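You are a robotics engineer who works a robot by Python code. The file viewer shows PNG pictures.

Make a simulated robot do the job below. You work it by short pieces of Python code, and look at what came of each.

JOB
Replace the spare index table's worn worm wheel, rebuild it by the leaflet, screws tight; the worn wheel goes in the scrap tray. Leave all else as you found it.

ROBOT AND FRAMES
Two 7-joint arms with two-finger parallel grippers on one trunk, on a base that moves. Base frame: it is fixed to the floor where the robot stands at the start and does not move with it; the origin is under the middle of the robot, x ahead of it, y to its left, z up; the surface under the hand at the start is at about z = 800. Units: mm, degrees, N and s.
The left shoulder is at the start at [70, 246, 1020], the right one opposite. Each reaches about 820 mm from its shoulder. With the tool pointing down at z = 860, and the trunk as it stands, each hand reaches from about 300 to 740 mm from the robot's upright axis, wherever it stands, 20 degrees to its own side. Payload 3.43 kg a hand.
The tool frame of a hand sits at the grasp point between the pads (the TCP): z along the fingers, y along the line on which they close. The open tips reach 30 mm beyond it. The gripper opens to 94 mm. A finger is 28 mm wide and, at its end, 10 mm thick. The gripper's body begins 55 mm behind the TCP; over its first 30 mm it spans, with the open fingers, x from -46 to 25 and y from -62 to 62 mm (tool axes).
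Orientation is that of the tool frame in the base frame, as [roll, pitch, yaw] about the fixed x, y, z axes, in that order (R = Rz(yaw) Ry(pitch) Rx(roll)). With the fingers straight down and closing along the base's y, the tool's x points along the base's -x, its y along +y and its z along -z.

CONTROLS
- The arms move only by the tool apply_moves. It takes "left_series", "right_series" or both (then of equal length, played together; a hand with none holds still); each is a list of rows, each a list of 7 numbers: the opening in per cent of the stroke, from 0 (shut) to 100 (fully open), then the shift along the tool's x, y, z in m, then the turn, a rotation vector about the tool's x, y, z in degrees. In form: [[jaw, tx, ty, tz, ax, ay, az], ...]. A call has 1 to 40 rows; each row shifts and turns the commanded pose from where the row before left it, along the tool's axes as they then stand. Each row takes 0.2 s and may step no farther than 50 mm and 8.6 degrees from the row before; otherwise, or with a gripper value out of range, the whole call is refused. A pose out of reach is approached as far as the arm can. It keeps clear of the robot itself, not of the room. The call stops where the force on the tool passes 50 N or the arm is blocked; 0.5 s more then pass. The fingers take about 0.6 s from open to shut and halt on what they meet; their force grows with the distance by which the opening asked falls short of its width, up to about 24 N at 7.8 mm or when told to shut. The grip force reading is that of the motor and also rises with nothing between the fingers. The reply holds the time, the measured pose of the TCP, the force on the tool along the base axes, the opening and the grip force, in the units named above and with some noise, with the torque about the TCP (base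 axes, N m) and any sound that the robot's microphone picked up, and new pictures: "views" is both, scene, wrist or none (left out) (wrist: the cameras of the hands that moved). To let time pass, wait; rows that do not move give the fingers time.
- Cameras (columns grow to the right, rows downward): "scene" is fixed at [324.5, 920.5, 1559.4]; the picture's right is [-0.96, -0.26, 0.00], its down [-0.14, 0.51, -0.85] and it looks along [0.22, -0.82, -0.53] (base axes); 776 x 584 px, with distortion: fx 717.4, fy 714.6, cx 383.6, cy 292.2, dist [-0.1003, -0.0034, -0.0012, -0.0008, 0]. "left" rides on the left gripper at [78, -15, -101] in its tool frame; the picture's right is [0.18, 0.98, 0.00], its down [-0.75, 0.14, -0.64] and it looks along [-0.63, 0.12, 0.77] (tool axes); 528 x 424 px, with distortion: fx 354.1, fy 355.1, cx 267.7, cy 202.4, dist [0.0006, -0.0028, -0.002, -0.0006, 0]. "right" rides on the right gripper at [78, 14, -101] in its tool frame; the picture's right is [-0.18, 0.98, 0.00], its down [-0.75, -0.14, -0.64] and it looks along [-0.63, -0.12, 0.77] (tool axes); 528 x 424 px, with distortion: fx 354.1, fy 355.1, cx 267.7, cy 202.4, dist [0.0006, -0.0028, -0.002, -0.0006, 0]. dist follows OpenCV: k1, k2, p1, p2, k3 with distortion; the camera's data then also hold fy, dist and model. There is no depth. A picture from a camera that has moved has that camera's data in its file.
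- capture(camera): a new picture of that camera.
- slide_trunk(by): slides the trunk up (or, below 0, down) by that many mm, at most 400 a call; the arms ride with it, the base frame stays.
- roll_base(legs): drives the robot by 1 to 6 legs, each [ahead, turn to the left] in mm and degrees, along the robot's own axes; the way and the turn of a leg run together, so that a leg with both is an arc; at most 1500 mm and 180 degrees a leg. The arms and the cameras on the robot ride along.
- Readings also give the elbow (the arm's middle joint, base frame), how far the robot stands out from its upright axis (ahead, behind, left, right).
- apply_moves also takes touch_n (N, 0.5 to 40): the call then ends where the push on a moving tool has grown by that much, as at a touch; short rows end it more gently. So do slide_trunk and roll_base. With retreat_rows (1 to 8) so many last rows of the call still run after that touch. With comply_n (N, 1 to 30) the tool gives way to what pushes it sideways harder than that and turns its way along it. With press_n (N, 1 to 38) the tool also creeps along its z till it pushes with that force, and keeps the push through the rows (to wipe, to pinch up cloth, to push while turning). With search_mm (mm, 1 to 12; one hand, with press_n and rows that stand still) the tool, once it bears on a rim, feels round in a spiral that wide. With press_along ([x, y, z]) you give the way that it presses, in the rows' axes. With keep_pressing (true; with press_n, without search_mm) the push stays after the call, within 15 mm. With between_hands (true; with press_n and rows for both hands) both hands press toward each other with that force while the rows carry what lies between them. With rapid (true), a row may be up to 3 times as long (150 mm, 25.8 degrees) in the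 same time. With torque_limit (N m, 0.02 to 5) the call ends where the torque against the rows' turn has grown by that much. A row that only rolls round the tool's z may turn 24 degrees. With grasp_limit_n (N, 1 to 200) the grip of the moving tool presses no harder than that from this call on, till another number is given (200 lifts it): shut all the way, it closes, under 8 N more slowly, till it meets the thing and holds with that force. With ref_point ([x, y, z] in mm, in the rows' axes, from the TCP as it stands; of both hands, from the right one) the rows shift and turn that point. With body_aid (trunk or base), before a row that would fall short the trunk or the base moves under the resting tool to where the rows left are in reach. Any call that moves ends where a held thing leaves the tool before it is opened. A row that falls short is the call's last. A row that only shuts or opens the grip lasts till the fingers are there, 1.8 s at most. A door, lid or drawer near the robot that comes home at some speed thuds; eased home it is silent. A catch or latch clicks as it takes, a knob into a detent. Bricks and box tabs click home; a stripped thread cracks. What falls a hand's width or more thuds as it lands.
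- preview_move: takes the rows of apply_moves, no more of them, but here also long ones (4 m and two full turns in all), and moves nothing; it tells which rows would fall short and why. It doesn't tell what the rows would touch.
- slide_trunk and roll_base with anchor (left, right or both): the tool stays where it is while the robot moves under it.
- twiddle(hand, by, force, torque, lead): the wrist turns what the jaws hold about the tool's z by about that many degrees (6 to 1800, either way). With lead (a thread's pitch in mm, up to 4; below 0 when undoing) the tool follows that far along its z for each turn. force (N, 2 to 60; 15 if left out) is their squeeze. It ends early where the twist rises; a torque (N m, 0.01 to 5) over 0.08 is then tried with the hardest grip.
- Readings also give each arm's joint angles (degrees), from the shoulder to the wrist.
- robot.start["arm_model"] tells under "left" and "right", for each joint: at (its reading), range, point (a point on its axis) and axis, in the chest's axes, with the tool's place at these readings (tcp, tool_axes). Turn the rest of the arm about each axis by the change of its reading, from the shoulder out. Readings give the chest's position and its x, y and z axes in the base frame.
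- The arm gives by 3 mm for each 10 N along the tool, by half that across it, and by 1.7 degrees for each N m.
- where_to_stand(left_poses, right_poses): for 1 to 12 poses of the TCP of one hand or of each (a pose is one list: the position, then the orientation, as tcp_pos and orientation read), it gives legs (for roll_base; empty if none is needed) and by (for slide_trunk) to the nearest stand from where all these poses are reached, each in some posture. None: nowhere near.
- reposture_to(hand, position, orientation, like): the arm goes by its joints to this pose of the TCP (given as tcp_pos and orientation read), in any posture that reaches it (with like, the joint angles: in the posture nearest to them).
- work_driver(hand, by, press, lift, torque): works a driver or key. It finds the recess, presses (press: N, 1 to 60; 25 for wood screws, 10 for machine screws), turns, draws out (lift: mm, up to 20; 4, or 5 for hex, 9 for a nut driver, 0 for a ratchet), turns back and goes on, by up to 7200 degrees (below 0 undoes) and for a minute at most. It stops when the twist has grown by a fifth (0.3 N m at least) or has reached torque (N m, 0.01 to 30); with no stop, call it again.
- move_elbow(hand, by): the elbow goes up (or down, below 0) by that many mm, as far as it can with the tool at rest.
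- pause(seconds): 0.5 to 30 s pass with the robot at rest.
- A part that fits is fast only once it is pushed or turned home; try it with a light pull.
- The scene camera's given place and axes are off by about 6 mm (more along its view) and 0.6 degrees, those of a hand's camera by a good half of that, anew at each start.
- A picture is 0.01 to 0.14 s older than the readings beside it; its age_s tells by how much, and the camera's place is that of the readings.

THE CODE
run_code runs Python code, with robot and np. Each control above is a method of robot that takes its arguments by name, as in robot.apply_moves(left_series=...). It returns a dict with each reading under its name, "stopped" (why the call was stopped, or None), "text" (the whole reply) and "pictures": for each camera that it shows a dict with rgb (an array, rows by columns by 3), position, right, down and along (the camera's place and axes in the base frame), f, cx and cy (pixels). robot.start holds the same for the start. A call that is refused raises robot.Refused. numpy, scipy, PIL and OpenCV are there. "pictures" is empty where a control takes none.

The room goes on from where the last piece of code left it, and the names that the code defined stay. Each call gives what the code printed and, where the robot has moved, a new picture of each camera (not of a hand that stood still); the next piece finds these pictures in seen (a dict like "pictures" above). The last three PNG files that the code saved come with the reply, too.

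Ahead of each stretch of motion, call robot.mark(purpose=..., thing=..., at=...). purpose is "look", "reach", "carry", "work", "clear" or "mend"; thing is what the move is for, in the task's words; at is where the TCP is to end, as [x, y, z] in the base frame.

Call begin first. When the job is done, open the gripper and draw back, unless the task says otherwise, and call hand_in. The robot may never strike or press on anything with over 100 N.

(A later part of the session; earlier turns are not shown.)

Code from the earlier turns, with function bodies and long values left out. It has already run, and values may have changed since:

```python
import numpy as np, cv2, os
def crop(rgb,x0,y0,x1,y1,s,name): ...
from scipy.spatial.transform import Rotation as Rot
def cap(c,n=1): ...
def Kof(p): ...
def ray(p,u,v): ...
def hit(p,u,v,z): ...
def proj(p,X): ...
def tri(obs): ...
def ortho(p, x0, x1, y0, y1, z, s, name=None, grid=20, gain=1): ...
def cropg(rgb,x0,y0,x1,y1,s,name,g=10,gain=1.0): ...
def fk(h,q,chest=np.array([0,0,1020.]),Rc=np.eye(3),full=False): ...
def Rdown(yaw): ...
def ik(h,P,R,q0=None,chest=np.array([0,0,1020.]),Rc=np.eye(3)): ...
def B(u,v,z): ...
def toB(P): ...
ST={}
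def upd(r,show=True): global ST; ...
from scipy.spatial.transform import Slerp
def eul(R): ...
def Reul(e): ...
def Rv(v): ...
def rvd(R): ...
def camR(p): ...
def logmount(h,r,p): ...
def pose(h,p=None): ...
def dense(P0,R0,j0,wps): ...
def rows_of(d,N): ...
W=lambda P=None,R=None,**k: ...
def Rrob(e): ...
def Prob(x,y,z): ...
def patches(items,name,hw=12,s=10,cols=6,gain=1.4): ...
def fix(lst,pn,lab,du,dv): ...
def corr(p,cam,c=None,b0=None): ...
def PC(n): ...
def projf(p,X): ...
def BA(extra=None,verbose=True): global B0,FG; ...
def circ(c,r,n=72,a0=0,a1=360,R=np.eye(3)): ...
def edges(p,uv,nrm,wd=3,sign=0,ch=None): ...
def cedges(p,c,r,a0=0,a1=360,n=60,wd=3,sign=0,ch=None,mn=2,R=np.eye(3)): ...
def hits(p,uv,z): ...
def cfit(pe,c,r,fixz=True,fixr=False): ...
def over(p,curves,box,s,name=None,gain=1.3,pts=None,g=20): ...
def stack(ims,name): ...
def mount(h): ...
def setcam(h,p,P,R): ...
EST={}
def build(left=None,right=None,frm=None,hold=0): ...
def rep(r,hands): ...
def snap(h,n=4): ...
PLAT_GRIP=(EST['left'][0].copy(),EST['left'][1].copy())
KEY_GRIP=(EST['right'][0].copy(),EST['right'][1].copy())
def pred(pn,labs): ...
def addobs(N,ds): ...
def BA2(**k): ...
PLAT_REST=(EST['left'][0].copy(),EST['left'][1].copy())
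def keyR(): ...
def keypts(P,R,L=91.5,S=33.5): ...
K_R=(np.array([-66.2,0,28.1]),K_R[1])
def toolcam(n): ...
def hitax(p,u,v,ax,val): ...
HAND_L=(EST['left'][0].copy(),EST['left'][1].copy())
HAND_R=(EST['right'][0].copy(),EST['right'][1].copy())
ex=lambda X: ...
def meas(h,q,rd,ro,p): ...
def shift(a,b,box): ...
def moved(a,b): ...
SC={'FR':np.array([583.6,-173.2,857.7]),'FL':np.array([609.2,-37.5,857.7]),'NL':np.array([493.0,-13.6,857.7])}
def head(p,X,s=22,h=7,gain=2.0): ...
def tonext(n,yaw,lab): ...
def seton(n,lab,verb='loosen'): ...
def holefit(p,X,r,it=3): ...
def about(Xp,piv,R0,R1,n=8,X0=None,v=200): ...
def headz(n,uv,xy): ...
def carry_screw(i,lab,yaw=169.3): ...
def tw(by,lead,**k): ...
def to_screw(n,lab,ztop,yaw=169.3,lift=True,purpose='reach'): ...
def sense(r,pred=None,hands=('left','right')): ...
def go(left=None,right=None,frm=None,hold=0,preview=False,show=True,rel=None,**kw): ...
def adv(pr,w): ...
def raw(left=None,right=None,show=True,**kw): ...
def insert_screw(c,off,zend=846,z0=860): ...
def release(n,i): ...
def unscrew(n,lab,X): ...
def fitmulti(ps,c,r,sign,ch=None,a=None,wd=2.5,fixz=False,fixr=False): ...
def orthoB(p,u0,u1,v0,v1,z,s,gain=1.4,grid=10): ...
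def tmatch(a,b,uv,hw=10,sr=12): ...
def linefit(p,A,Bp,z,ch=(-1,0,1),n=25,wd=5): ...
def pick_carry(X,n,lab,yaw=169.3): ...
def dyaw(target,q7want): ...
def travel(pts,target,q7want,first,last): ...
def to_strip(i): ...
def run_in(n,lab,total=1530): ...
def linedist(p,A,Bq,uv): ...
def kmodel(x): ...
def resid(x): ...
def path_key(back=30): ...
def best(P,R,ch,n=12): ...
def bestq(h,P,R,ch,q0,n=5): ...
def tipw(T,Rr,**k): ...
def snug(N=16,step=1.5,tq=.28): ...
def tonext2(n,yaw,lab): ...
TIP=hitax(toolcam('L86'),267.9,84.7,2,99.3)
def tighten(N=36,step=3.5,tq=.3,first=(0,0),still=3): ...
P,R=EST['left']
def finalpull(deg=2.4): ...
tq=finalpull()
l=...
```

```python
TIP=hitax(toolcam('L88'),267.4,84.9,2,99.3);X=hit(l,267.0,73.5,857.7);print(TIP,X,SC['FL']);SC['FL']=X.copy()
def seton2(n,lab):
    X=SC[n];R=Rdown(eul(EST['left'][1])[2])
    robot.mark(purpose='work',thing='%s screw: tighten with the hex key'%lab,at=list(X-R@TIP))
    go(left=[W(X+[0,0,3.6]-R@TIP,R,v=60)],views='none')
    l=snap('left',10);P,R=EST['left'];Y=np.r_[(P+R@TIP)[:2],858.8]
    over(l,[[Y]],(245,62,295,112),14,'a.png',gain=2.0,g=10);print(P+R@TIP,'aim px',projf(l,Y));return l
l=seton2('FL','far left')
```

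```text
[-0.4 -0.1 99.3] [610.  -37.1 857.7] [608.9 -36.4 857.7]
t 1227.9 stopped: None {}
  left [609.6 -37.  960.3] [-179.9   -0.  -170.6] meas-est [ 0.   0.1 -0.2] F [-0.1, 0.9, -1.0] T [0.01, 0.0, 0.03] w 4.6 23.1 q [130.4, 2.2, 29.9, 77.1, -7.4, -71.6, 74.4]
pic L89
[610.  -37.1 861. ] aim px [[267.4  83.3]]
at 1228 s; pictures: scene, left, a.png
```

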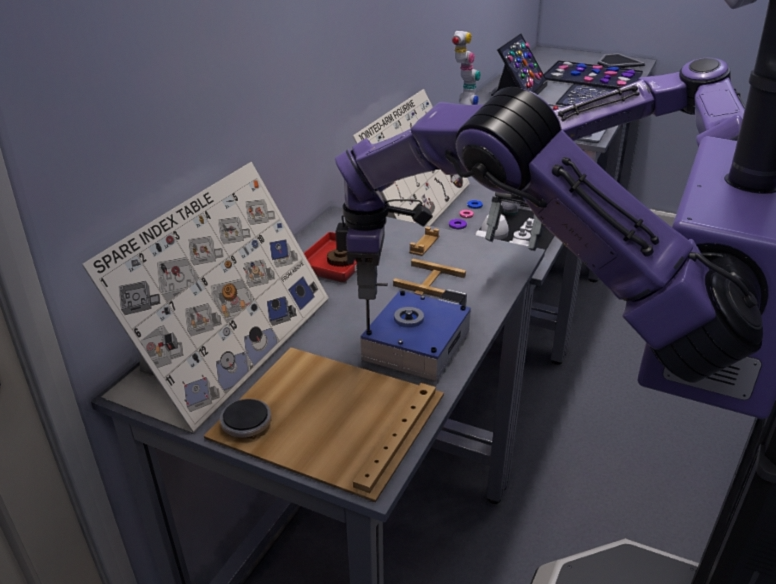

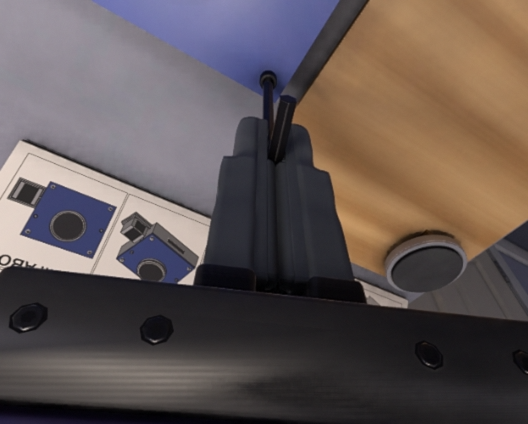

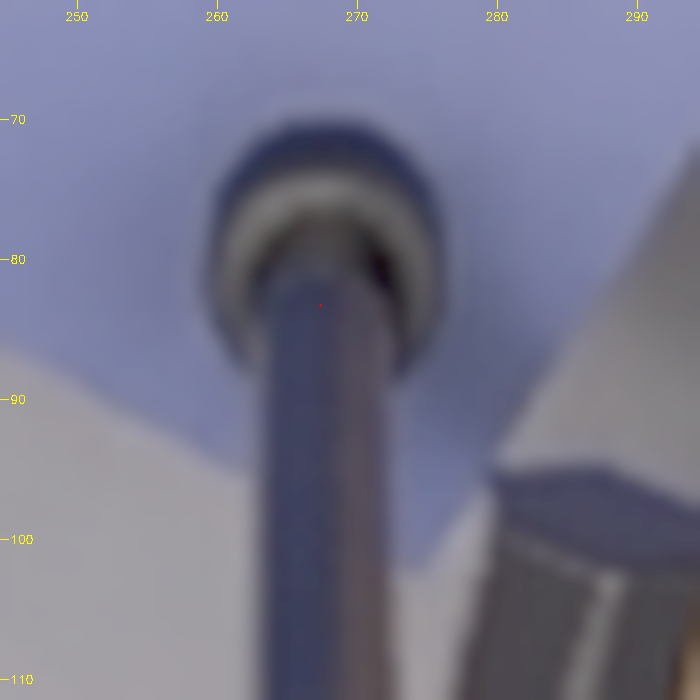

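```python
r=tighten(N=26,first=(.9,.05))
P,R=EST['left']
if r['stopped'] and (P+R@TIP)[2]<857: tq=finalpull(2.7)
l=snap('left',10);P,R=EST['left']
over(l,[[P+R@TIP]],(245,62,295,112),14,'a.png',gain=2.0,g=10)
```

```text
t 1234.3 stopped: stopped in row 24 (left hand): the torque grew by the amount asked; the commanded pose is now the measured one {'stopped in row 24 (left hand)': 'the torque grew by the amount asked; the commanded pose is now the measured one'}
  left [609.1 -36.8 955.4] [179.8  -0.4 118.7] meas-est [0. 0. 0.] F [-1.6, -0.5, 0.9] T [0.03, 0.09, 0.11] w 4.7 23.7 q [123.8, 10.3, 42.2, 77.1, -22.2, -77.9, 14.4]
turned 70.7 tip [609.2 -36.5 856.1] []
t 1235.5 stopped: None {}
  left [609.4 -37.3 955. ] [179.4  -0.3 116.2] meas-est [0. 0. 0.] F [-1.6, 0.0, 5.7] T [0.1, -0.01, 0.3] w 4.8 23.8 q [123.6, 10.4, 42.5, 77.2, -23.0, -77.8, 12.4]
[]
pic L90
at 1236 s; pictures: scene, left, a.png
```

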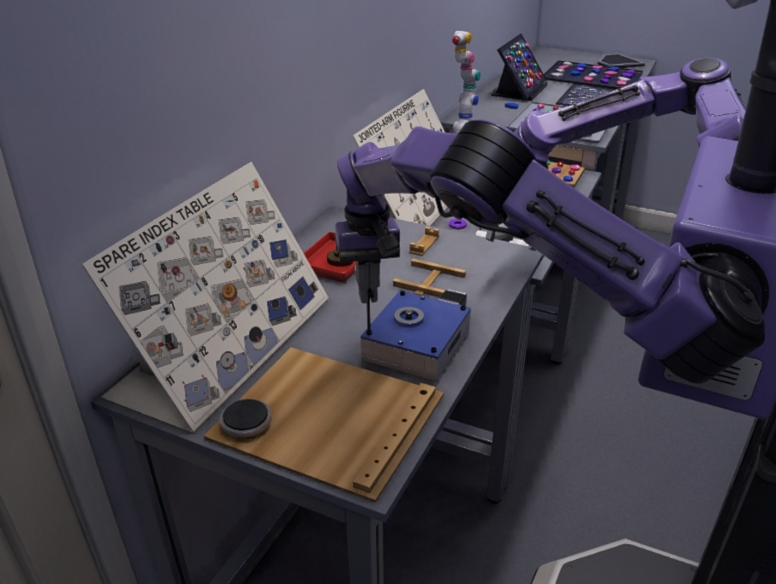

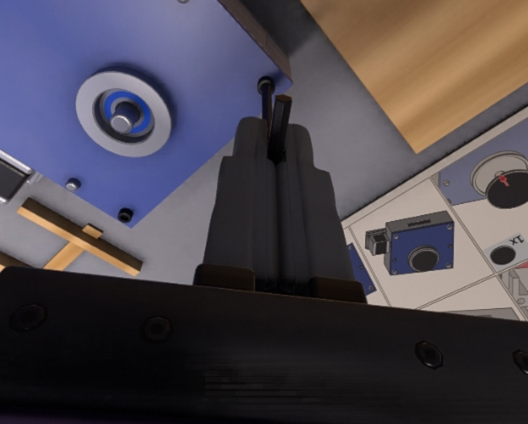

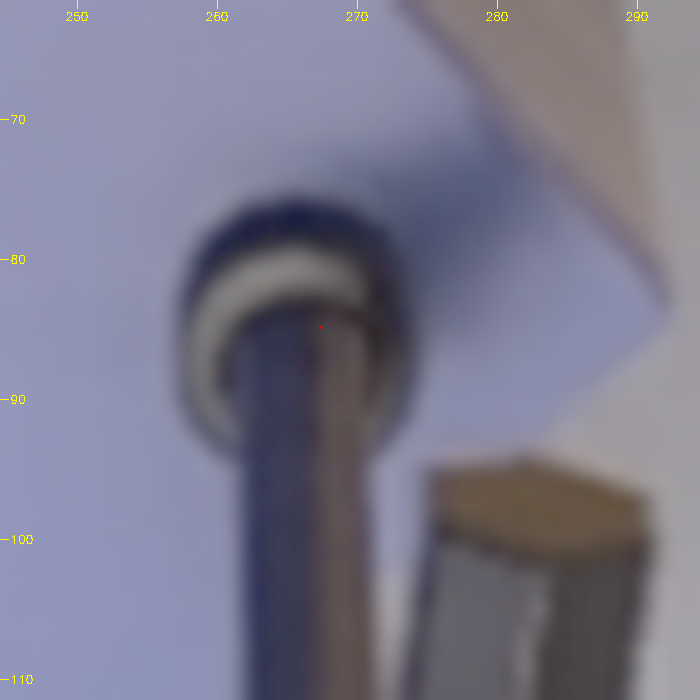

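```python
l=tonext2('NR',225,'near right')
```

```text
t 1240.6 stopped: None {}
  left [ 465.  -149.1  974.8] [ 180.    -0.3 -135.5] meas-est [0. 0. 0.] F [-0.1, -0.3, 0.3] T [-0.01, -0.03, 0.0] w 4.4 24.1 q [143.8, -13.7, 38.8, 89.2, 2.4, -64.7, 122.0]
pic L91
screw px [[263.1  72.7]] tip px [[267.4  84.9]]
at 1241 s; pictures: scene, left, b.png
```

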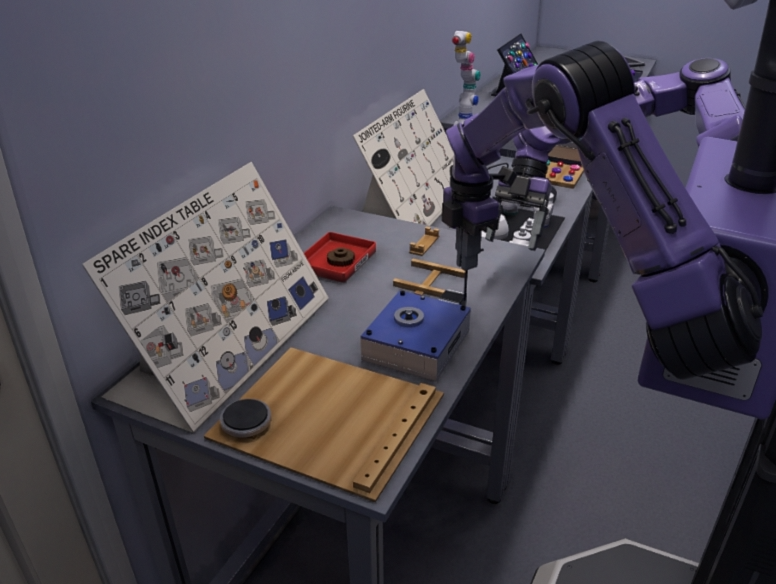

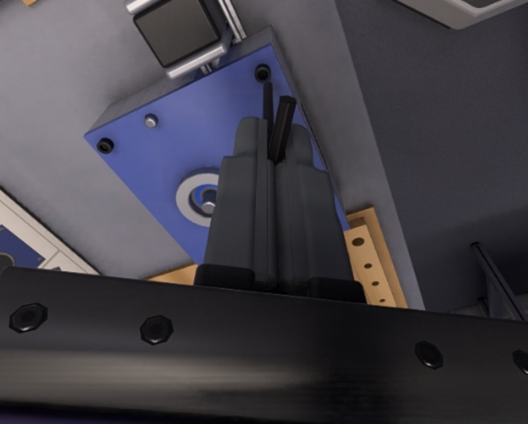

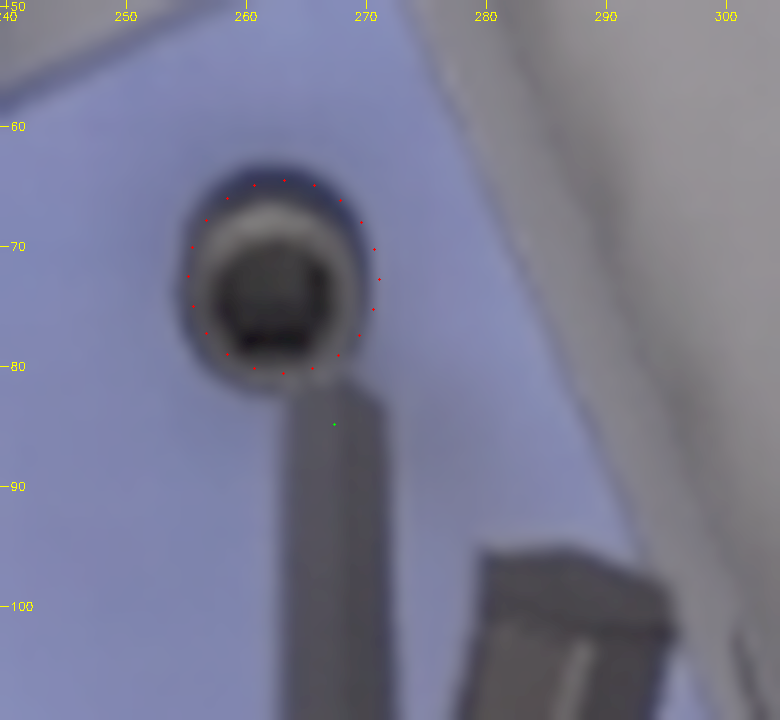

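```python
TIP=hitax(toolcam('L91'),267.4,85.0,2,99.3);X=hit(l,262.2,74.4,857.7);print(TIP,X,SC['NR']);SC['NR']=X.copy()
l=seton2('NR','near right')
```

```text
[-0.5 -0.1 99.3] [ 467.8 -150.4  857.7] [ 466.8 -150.9  857.7]
t 1241.6 stopped: None {}
  left [ 468.  -150.7  960.6] [-179.9   -0.2 -135.4] meas-est [ 0.4 -0.   0. ] F [-0.3, 0.5, 0.2] T [-0.02, 0.01, 0.01] w 4.4 24.4 q [140.4, -12.7, 39.8, 88.6, -2.3, -63.7, 124.4]
pic L92
[ 468.2 -150.7  861.3] aim px [[267.4  83.2]]
at 1242 s; pictures: scene, left, a.png
```

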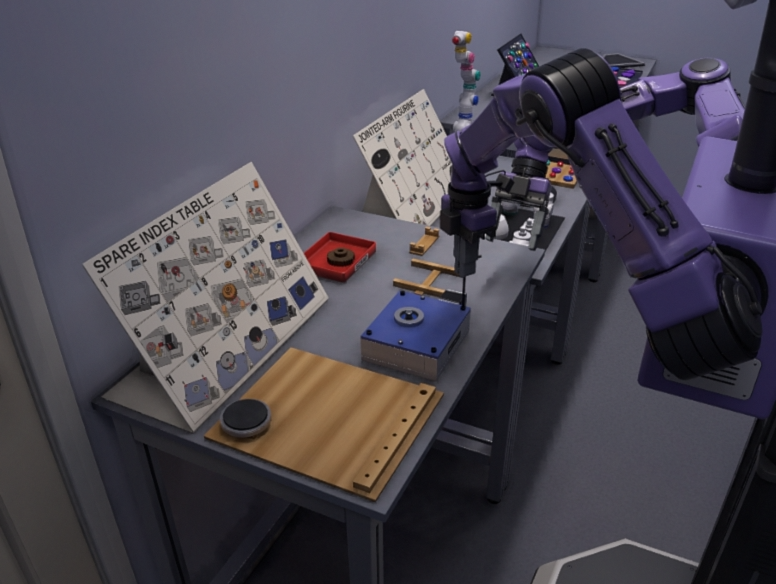

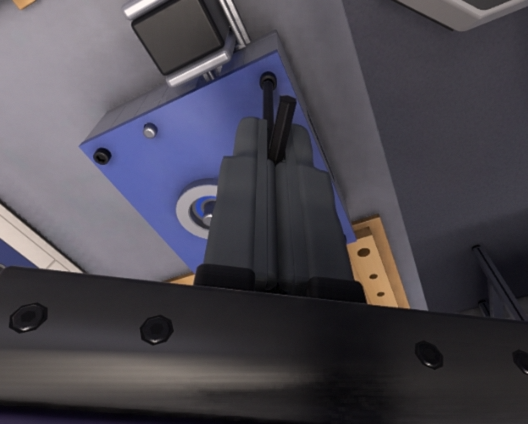

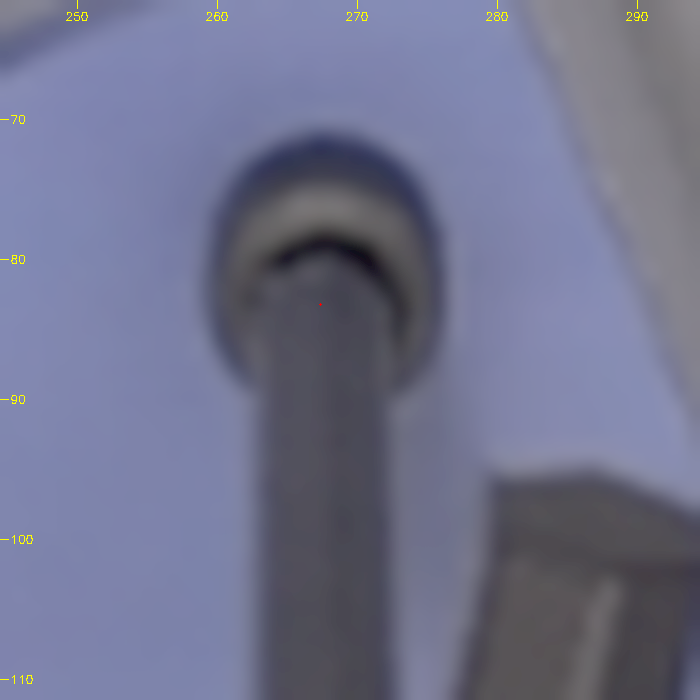

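```python
r=tighten(N=28,first=(.3,.1))
P,R=EST['left']
if r['stopped'] and (P+R@TIP)[2]<857: tq=finalpull(2.7)
l=snap('left',10);P,R=EST['left']
over(l,[[P+R@TIP]],(245,62,295,112),14,'a.png',gain=2.0,g=10)
```

```text
t 1246.0 stopped: stopped in row 16 (left hand): the torque grew by the amount asked; the commanded pose is now the measured one {'stopped in row 16 (left hand)': 'the torque grew by the amount asked; the commanded pose is now the measured one'}
  left [ 467.2 -150.9  954. ] [ 179.7    0.1 -177.8] meas-est [0. 0. 0.] F [-0.1, 0.2, 0.7] T [0.04, -0.01, 0.15] w 4.5 23.9 q [134.8, -7.7, 45.6, 88.5, -13.6, -67.0, 90.8]
turned 42.4 tip [ 467.8 -150.5  854.8] []
t 1247.2 stopped: None {}
  left [ 466.9 -151.5  953.2] [179.5   0.1 179.8] meas-est [0. 0. 0.] F [0.5, 0.8, 5.6] T [0.09, 0.06, 0.3] w 4.5 24.1 q [134.3, -7.7, 45.9, 88.3, -14.1, -67.5, 88.9]
[]
pic L93
at 1247 s; pictures: scene, left, a.png
```

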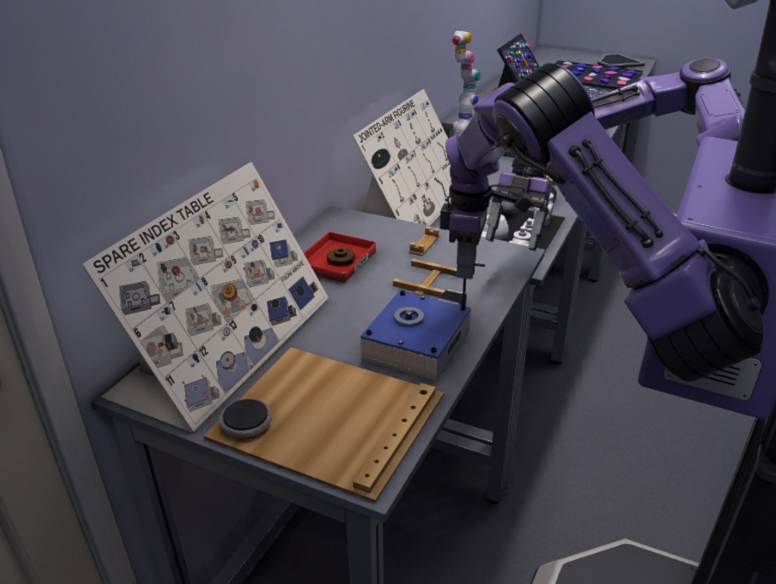

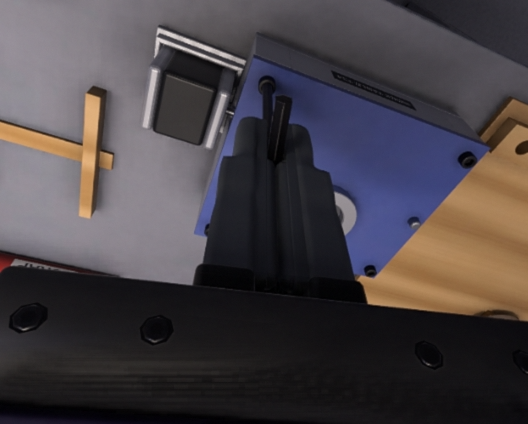

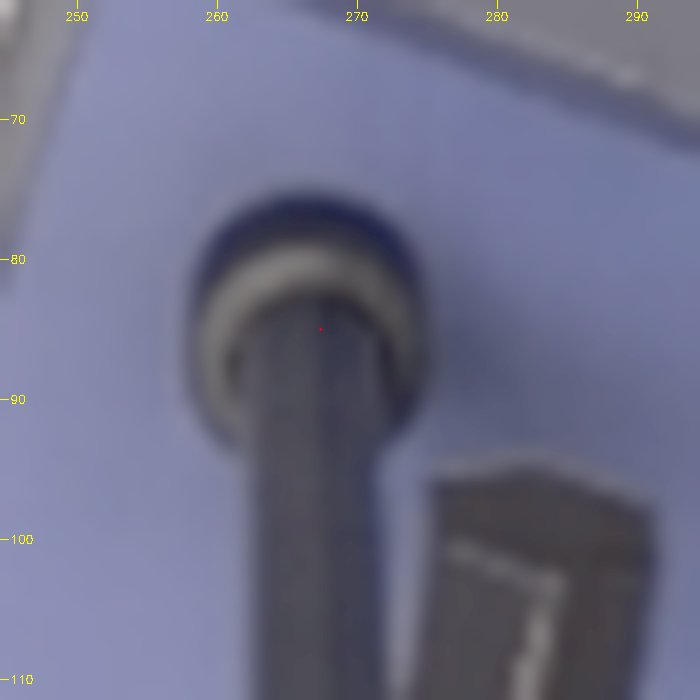

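```python
print(HAND_L[0],eul(HAND_L[1]),HAND_R[0],eul(HAND_R[1]));print(K_R[0],np.round(K_R[1],3).tolist());print(KEY_GRIP[0],eul(KEY_GRIP[1]))
sh=np.array([-60,5,0.])
HL=(HAND_L[0]+sh,HAND_L[1]);HR=(HAND_R[0]+sh,HAND_R[1])
# key in right frame if the left holds it as now
def key_in_right(PL,RL,PR,RR):
    C=PL+RL@np.array([.2,0,8]);T=PL+RL@TIP;return RR.T@(C-PR),RR.T@(T-PR),RR.T@RL[:,0]
print(key_in_right(*HL,*HR))
```

```text
[ 534.3 -140.2 1025.4] [-134.9    0.2  176.5] [ 529.4 -211.9  992.8] [-179.8   44.9  -93.5]
[-66.2   0.   28.1] [[0.0, 0.0, 1.0], [1.0, 0.0, 0.0], [0.0, 1.0, 0.0]]
[ 489.6 -467.3  830.8] [180.    0.1 -72.9]
(array([-66. ,  -0.3,  27.6]), array([25.3, -1.2, 27.6]), array([ 0.,  1., -0.]))
at 1247 s; pictures: none, as the robot has not moved
```

```python
P,R=EST['left'];T=P+R@TIP;R1=Rdown(eul(R)[2]+6)
PR,RR=HR
wl=[tipw(T+[0,0,1],R1,v=30,b=.5),tipw(T+[0,0,32],R1,b=15,v=120),W(HL[0],HL[1])]
wr=[W(PR-75*RR[:,2]+[0,-25,-25],RR,jaw=28,b=25),W(PR-36*RR[:,2],RR,v=100)]
r=go(left=wl,right=wr,preview=True)
if 'short' not in r['text']:
    robot.mark(purpose='carry',thing='hex key: hand it to the right hand to lay it back',at=list(HL[0]))
    r=go(left=wl,right=wr,views='none')
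    rr=snap('right',8);l=snap('left',8);P,R=EST['left']
    KP=np.vstack([np.linspace(P+R@[.2,0,8],P+R@TIP,24),np.linspace(P+R@[.2,0,8],P+R@[33.7,0,8],10)])
    over(rr,[KP],(200,20,340,240),4,'a.png',gain=1.9,g=10)
    PR_,RR_=EST['right'];print(key_in_right(P,R,PR_,RR_))
```

```text
15 rows: every row is in reach
t 1250.8 stopped: None {}
  left [ 475.8 -134.2 1024.1] [-134.5    0.3  175.8] meas-est [0. 0. 0.] F [0.5, -0.1, 0.2] T [-0.01, -0.03, 0.02] w 4.4 24.3 q [128.9, 30.6, 54.5, 111.8, -26.7, -30.3, 60.1]
  right [ 467.6 -232.  1018.2] [-179.8   44.7  -93.6] meas-est [-0.   0.1 -0. ] F [-0.3, 0.3, 1.0] T [0.01, 0.0, -0.02] w 26.9 0.0 q [131.2, 52.1, 45.3, 106.5, -6.3, -65.0, -59.0]
pic R42
pic L94
(array([-65.9,  -1.6,  64.8]), array([25.4, -1.9, 64.5]), array([-0.,  1.,  0.]))
at 1251 s; pictures: scene, right, left, a.png
```

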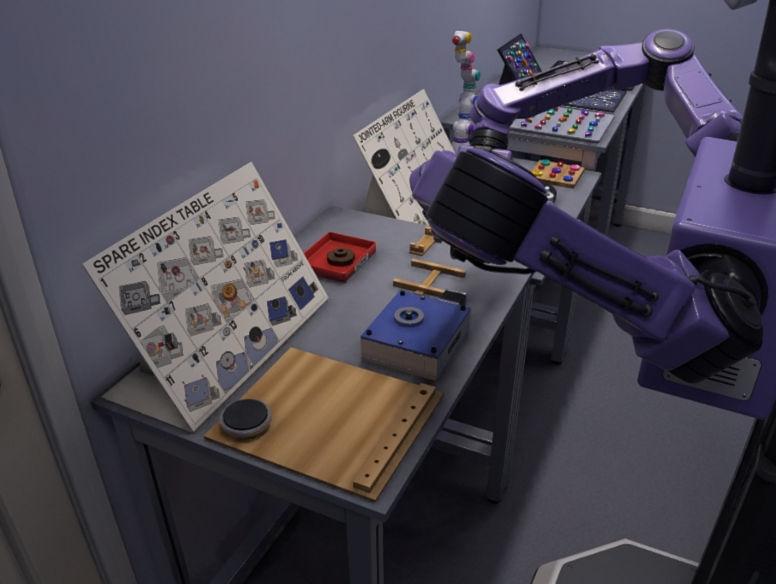

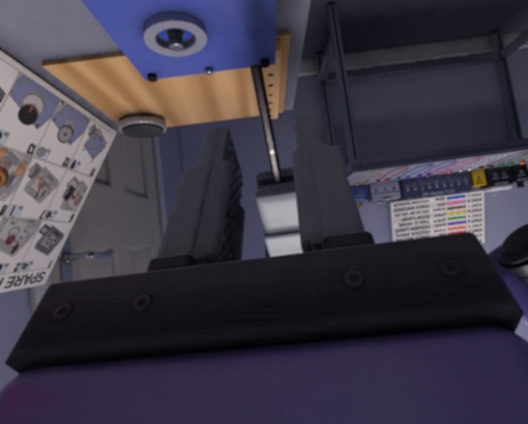

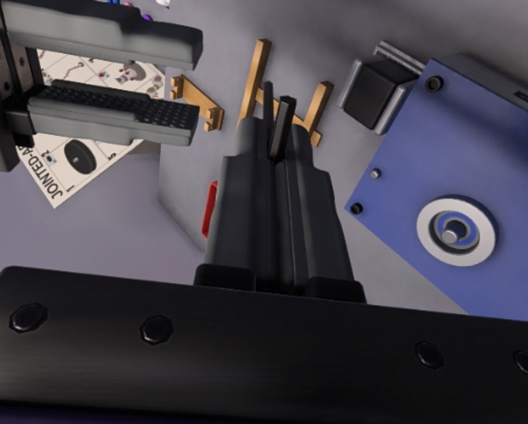

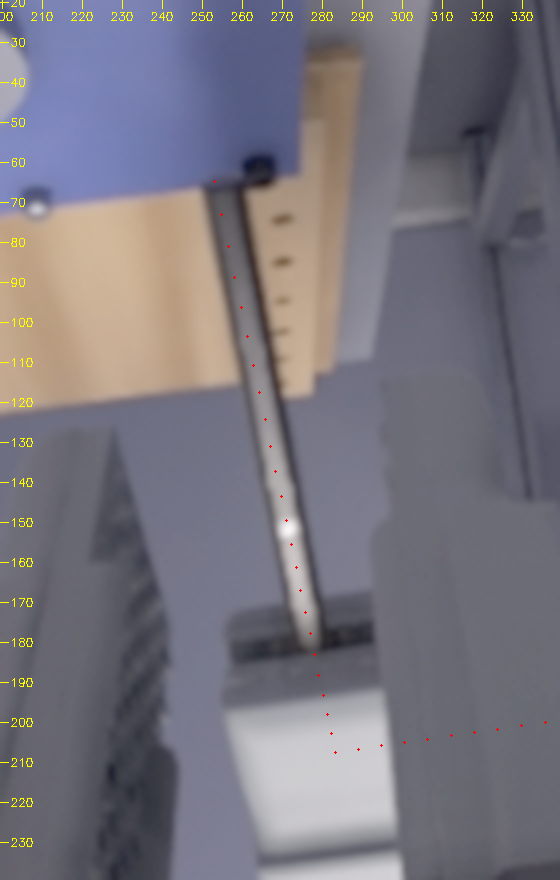

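```python
PR_,RR_=EST['right'];w=ST['right_grip_width']/2
C=[np.array([PR_+RR_@[x,s*w,30] for x in np.linspace(-12,12,9)]) for s in(-1,1)]
over(l,C+[KP],(130,10,310,170),5,'a.png',gain=1.7,g=10)
```

```text
at 1251 s; pictures: a.png
```

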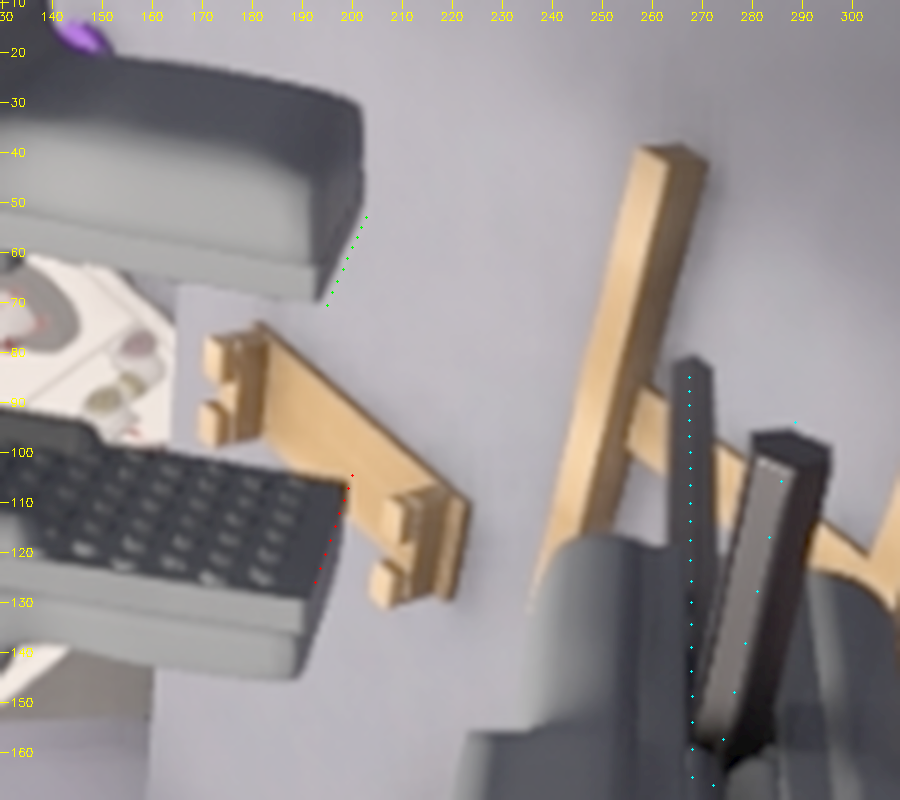

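```python
PR_,RR_=EST['right'];G=PR_+RR_@np.array([0,-1.3,39.0])
robot.mark(purpose='reach',thing='hex key (right hand takes its long leg)',at=list(G))
go(right=[W(G,RR_,v=70,jaw=22)],views='none')
r=raw(right=[[0,0,0,0,0,0,0]]*2,views='none',grasp_limit_n=200);rep(r,['left'])
rr=snap('right',8);l=snap('left',8);P,R=EST['left'];PR_,RR_=EST['right'];print(key_in_right(P,R,PR_,RR_))
KP=np.vstack([np.linspace(P+R@[.2,0,8],P+R@TIP,24),np.linspace(P+R@[.2,0,8],P+R@[33.7,0,8],10)])
stack([over(rr,[KP],(210,60,330,220),5,None,gain=1.9,g=10),over(l,[KP],(210,50,330,190),5,None,gain=1.9,g=10)],'a.png')
```

```text
t 1252.3 stopped: None {}
  right [ 471.1 -204.6  990.6] [-179.9   44.7  -93.6] meas-est [0.2 0.1 0. ] F [0.0, 0.2, -0.8] T [-0.04, 0.0, 0.0] w 20.9 0.1 q [127.1, 48.3, 46.0, 107.3, -8.2, -57.9, -61.5]
t 1253.1 stopped: None {}
  right [ 471.  -204.6  990.3] [-179.9   44.7  -93.6] meas-est [-0.   0.  -0.3] F [-0.9, 0.5, 1.0] T [-0.01, -0.03, 0.04] w 4.8 23.9 q [127.0, 48.3, 46.0, 107.3, -8.2, -58.0, -61.6]
t 1253.1 stopped: None {}
  left [ 475.6 -134.2 1023.9] [-134.6    0.3  175.8] meas-est [-0.2 -0.1 -0.2] F [-0.2, 0.7, 0.3] T [0.0, 0.0, 0.0] w 4.4 23.6 q [128.9, 30.5, 54.5, 111.8, -26.7, -30.4, 60.1]
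pic R43
pic L95
(array([-65.7,   0.1,  25.8]), array([25.6, -0.2, 25.5]), array([-0.,  1.,  0.]))
at 1253 s; pictures: scene, right, a.png
```

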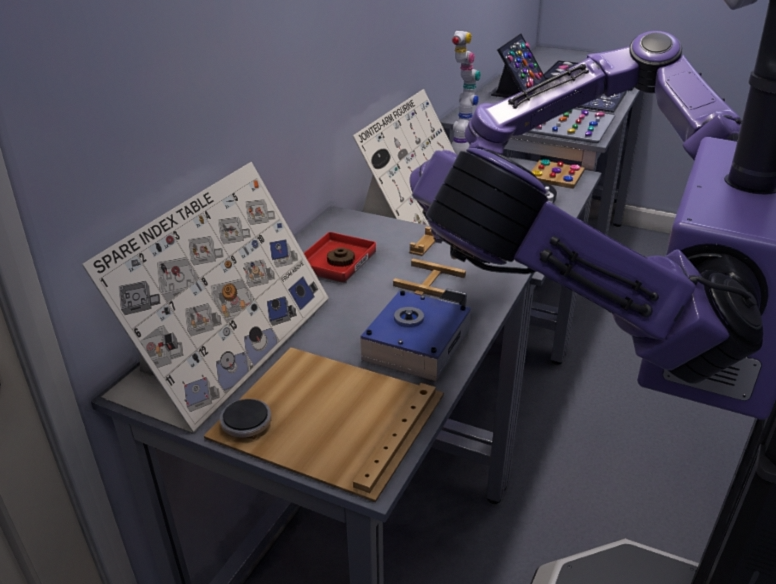

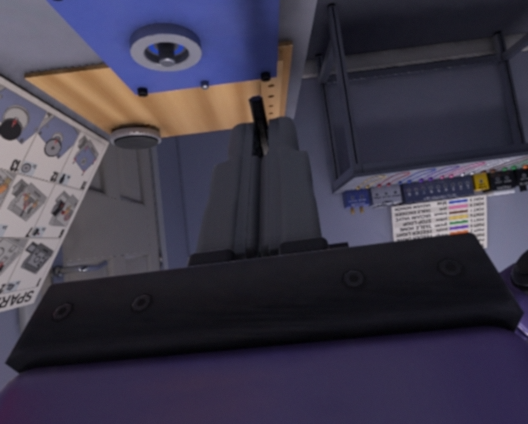

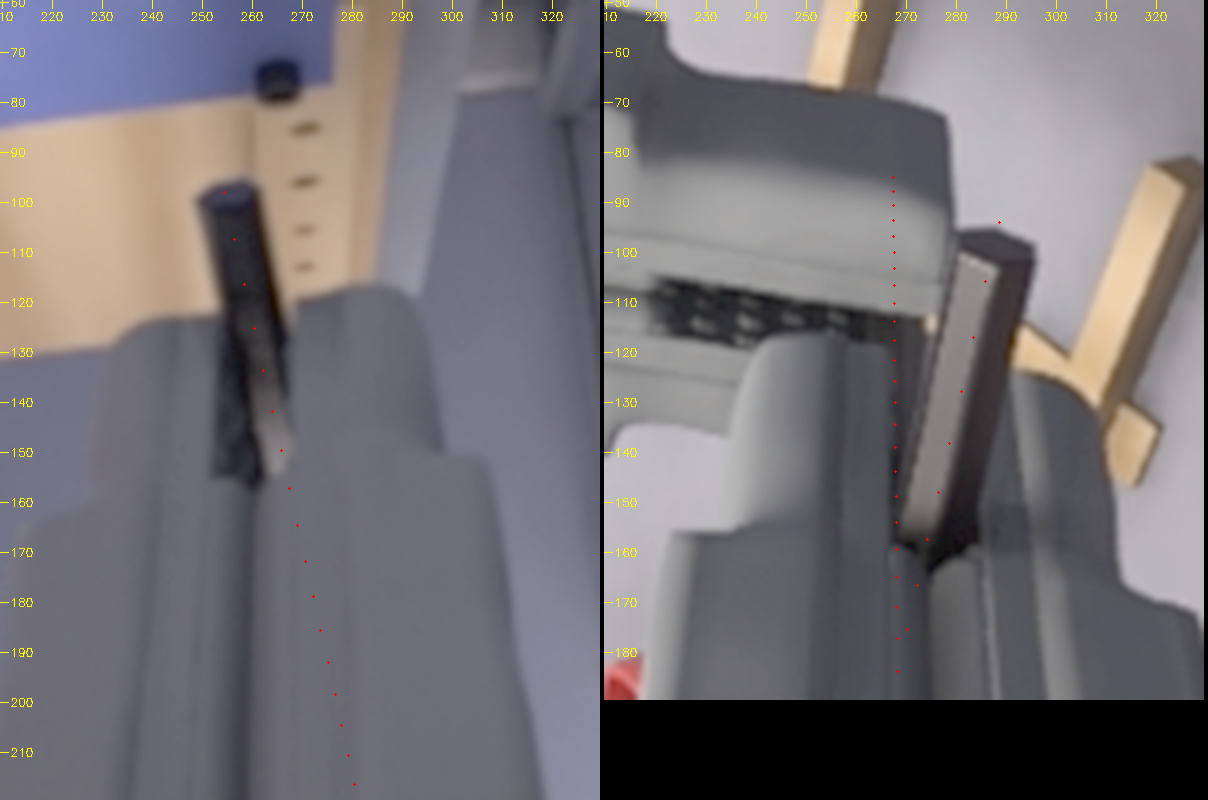

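```python
P,R=EST['left']
robot.mark(purpose='clear',thing='hex key (left hand lets go)',at=list(P-45*R[:,2]))
raw(left=[[14,0,0,0,0,0,0],[24,0,0,0,0,0,0]],views='none',show=False)
go(left=[W(P-45*R[:,2],R,v=120,jaw=30)],views='none');rep(ST,['right'])
rr=snap('right',8);l=snap('left',8);PR_,RR_=EST['right']
KR2=(np.array([-65.7,0,25.7]),K_R[1])
KP=keypts(PR_+RR_@KR2[0],RR_@KR2[1])
stack([over(rr,[KP],(210,60,360,250),4,None,gain=1.9,g=10),over(l,[KP],(190,0,340,190),4,None,gain=1.9,g=10)],'a.png')
print(PLAT_REST,PLAT_GRIP)
```

```text
t 1255.3 stopped: None {}
  left [ 477.7 -102.5 1055.2] [-134.6    0.3  175.8] meas-est [-0.1 -0.2 -0.2] F [0.3, 0.6, -0.9] T [-0.01, -0.01, 0.02] w 27.6 0.1 q [133.5, 37.0, 54.3, 114.3, -23.5, -36.7, 60.5]
t 1255.3 stopped: None {}
  right [ 471.  -204.6  990.2] [-179.9   44.7  -93.6] meas-est [-0.   0.  -0.2] F [-0.8, 0.2, 0.4] T [-0.02, -0.02, -0.02] w 4.8 24.4 q [127.0, 48.3, 46.0, 107.3, -8.2, -58.0, -61.6]
pic R44
pic L96
(array([744. , 178.5, 841.3]), array([[-1. ,  0.2, -0. ],
       [ 0.2,  1. , -0. ],
       [ 0. , -0. , -1. ]])) (array([554.7, -96.6, 889.6]), array([[-1. ,  0.2,  0. ],
       [ 0.2,  1. ,  0. ],
       [-0. ,  0. , -1. ]]))
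at 1255 s; pictures: scene, left, a.png
```

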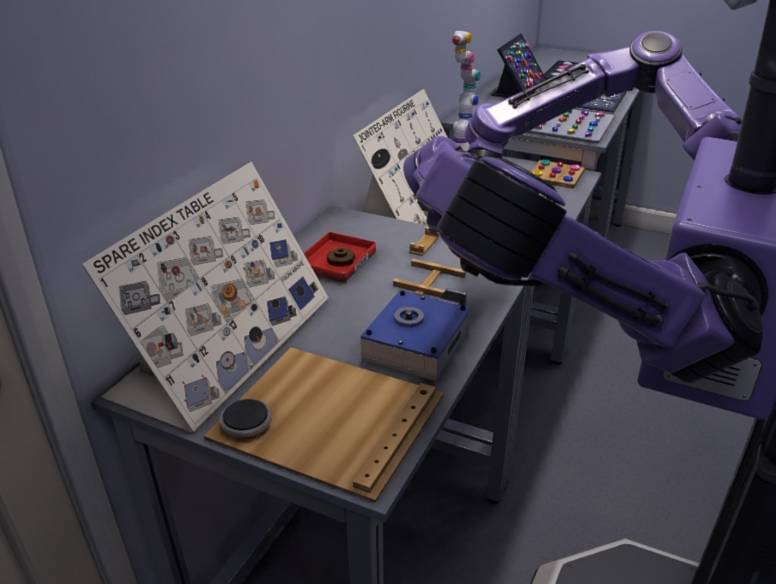

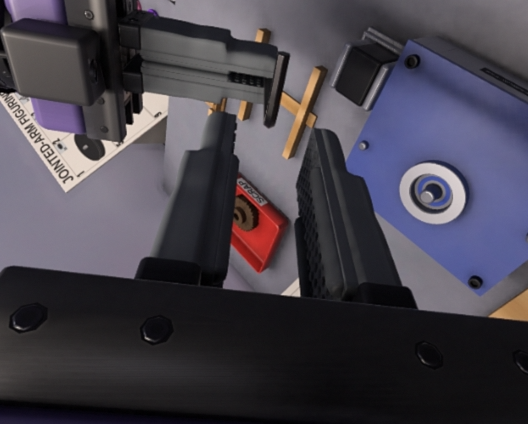

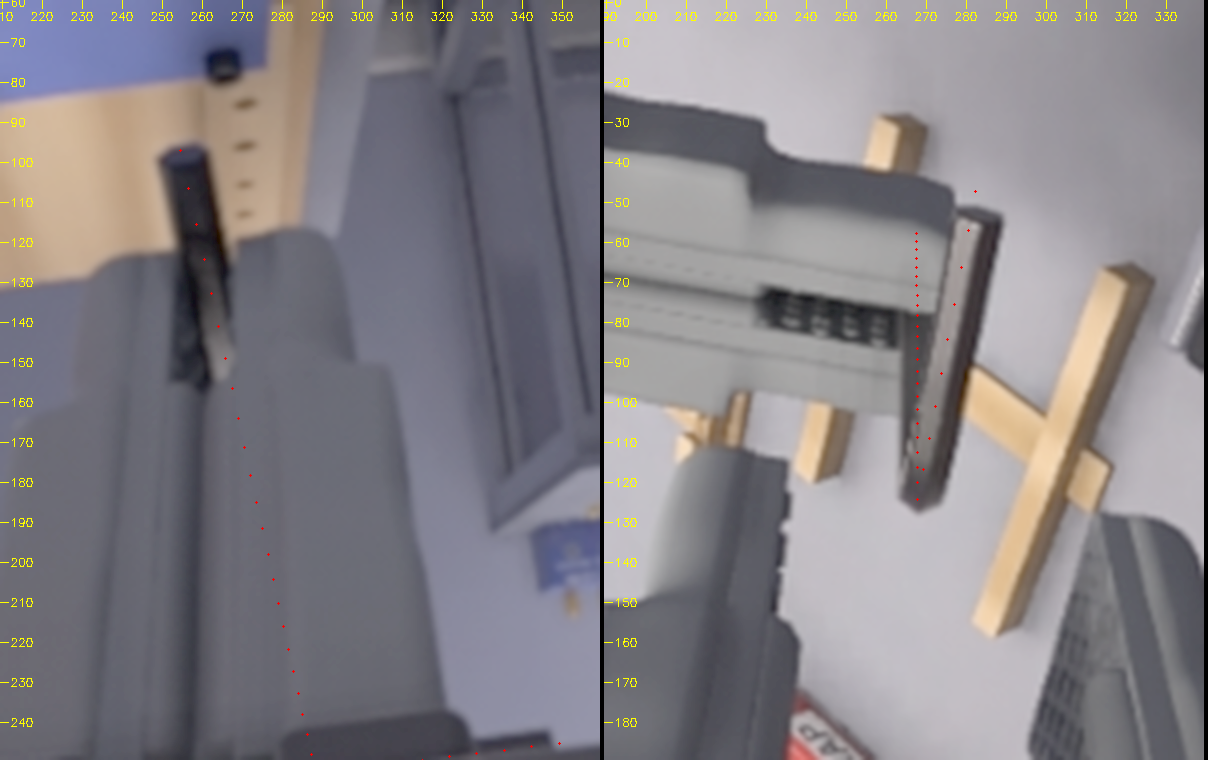

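```python
PK,RKg=KEY_GRIP;PP,RP=PLAT_REST
PR_,RR_=EST['right'];P,R=EST['left']
wr=[W([478,-330,975],Slerp([0,1],Rot.from_matrix([RR_,RKg]))(.6).as_matrix(),b=40),W(PK+[0,0,75],RKg,b=30),W(PK+[0,0,14],RKg,v=110)]
wl=[W([590,30,1020],Slerp([0,1],Rot.from_matrix([R,RP]))(.65).as_matrix(),jaw=70,b=50),W(PP+[-12,-5,100],RP,jaw=98,b=30),W(PP+[0,0,36],RP,v=110)]
r=go(left=wl,right=wr,preview=True)
if 'short' not in r['text']:
    robot.mark(purpose='carry',thing='hex key back to its place on the bench (left hand reaches for the platter)',at=list(PK))
    r=go(left=wl,right=wr,views='none')
    rr=snap('right',8);l=snap('left',8);s=snap('scene',6)
    cropg(l['rgb'],80,0,470,260,2.5 if False else 3,'a.png',20,1.6)
    stack([cropg(PC('S1')['rgb'],400,180,560,320,4,None,20,1.5),cropg(s['rgb'],400,180,560,320,4,None,20,1.5)],'b.png')
```

```text
15 rows: every row is in reach
t 1258.7 stopped: None {}
  left [748.7 175.4 874.6] [-179.7   -0.   168.3] meas-est [-0.  0.  0.] F [-0.4, 0.7, 0.1] T [0.0, 0.02, 0.01] w 92.4 0.0 q [103.0, 24.0, 40.2, 44.9, -23.6, -83.2, 32.0]
  right [ 490.2 -466.8  845.3] [179.9   0.1 -73. ] meas-est [0.1 0.1 0. ] F [0.7, -0.7, 0.1] T [0.02, 0.03, -0.01] w 4.8 23.7 q [120.6, 45.4, 29.9, 87.2, -44.3, -66.7, -78.7]
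pic R45
pic L97
pic S27
at 1259 s; pictures: scene, right, left, a.png, b.png
```

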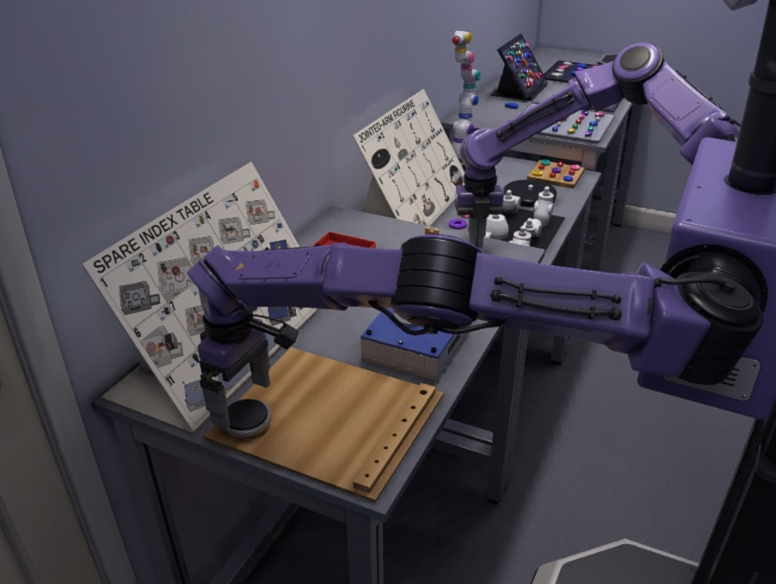

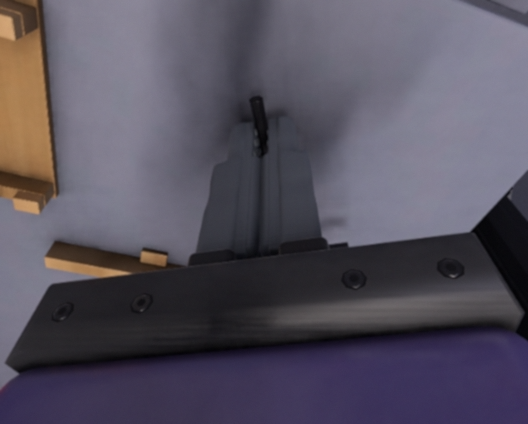

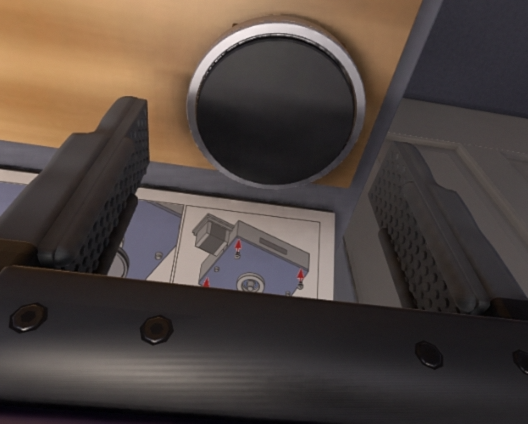

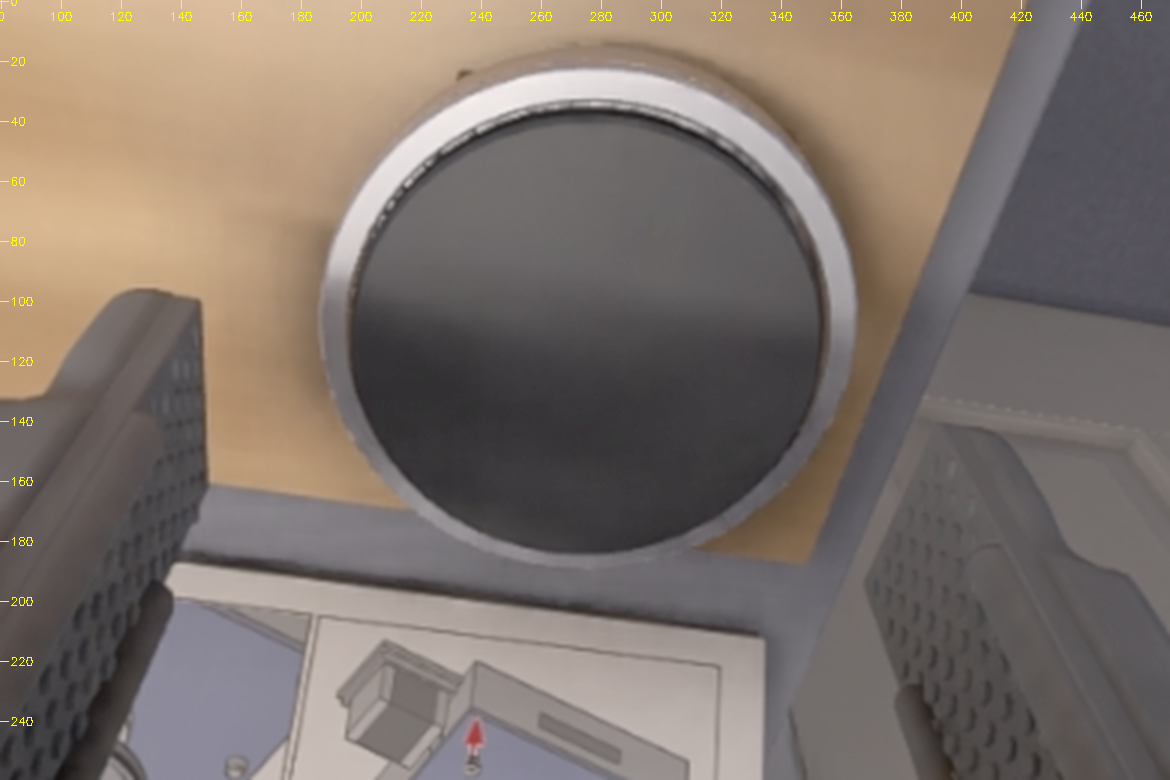

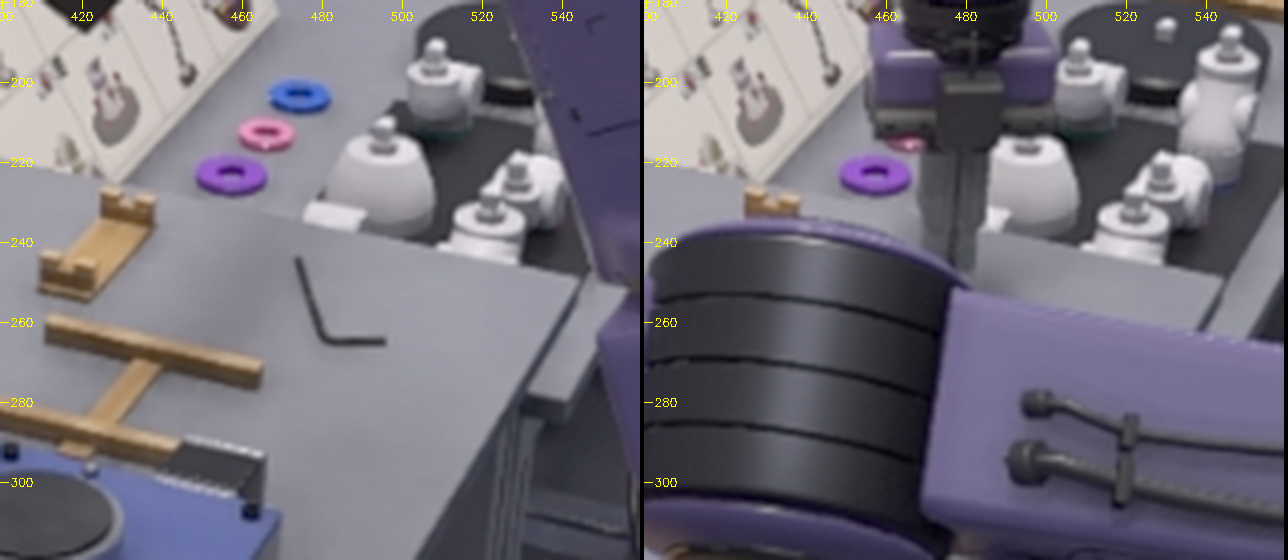

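```python
l97=l
PR_,RR_=EST['right']
robot.mark(purpose='carry',thing='hex key back to its place on the bench',at=list(PK))
r=go(right=[W(PK+[0,0,-1.5],RKg,v=14)],touch_n=2.5,views='none')
PR_,RR_=EST['right']
if PR_[2]<833.5:
    robot.mark(purpose='clear',thing='hex key',at=list(PR_+[-30,20,130]))
    raw(right=[[10,0,0,0,0,0,0],[22,0,0,0,0,0,0]],views='none',show=False)
    go(right=[W(PR_+[0,0,30],RR_,jaw=30,v=90,b=12),W(PR_+[-30,10,130],RR_,jaw=60)],views='none')
    rr=snap('right',6)
```

```text
t 1260.7 stopped: stopped in row 6 (right hand): the force on the tool changed by as much as was asked; the commanded pose now lies on the row's line, as far along as the tool got {'stopped in row 6 (right hand)': "the force on the tool changed by as much as was asked; the commanded pose now lies on the row's line, as far along as the tool got"}
  right [ 489.  -467.9  830.4] [180.    0.1 -73.1] meas-est [0. 0. 0.] F [-0.4, 0.1, 0.7] T [-0.01, 0.02, -0.03] w 4.8 24.3 q [118.7, 45.1, 29.7, 86.6, -45.2, -64.6, -79.5]
t 1264.2 stopped: None {}
  right [ 458.7 -457.1  960.7] [-179.9   -0.1  -73.1] meas-est [-0.1  0.2  0.1] F [-0.6, -0.2, 0.4] T [0.01, -0.02, -0.01] w 56.0 0.1 q [142.5, 50.5, 25.4, 98.4, -37.4, -81.6, -71.2]
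pic R46
at 1264 s; pictures: scene, right
```

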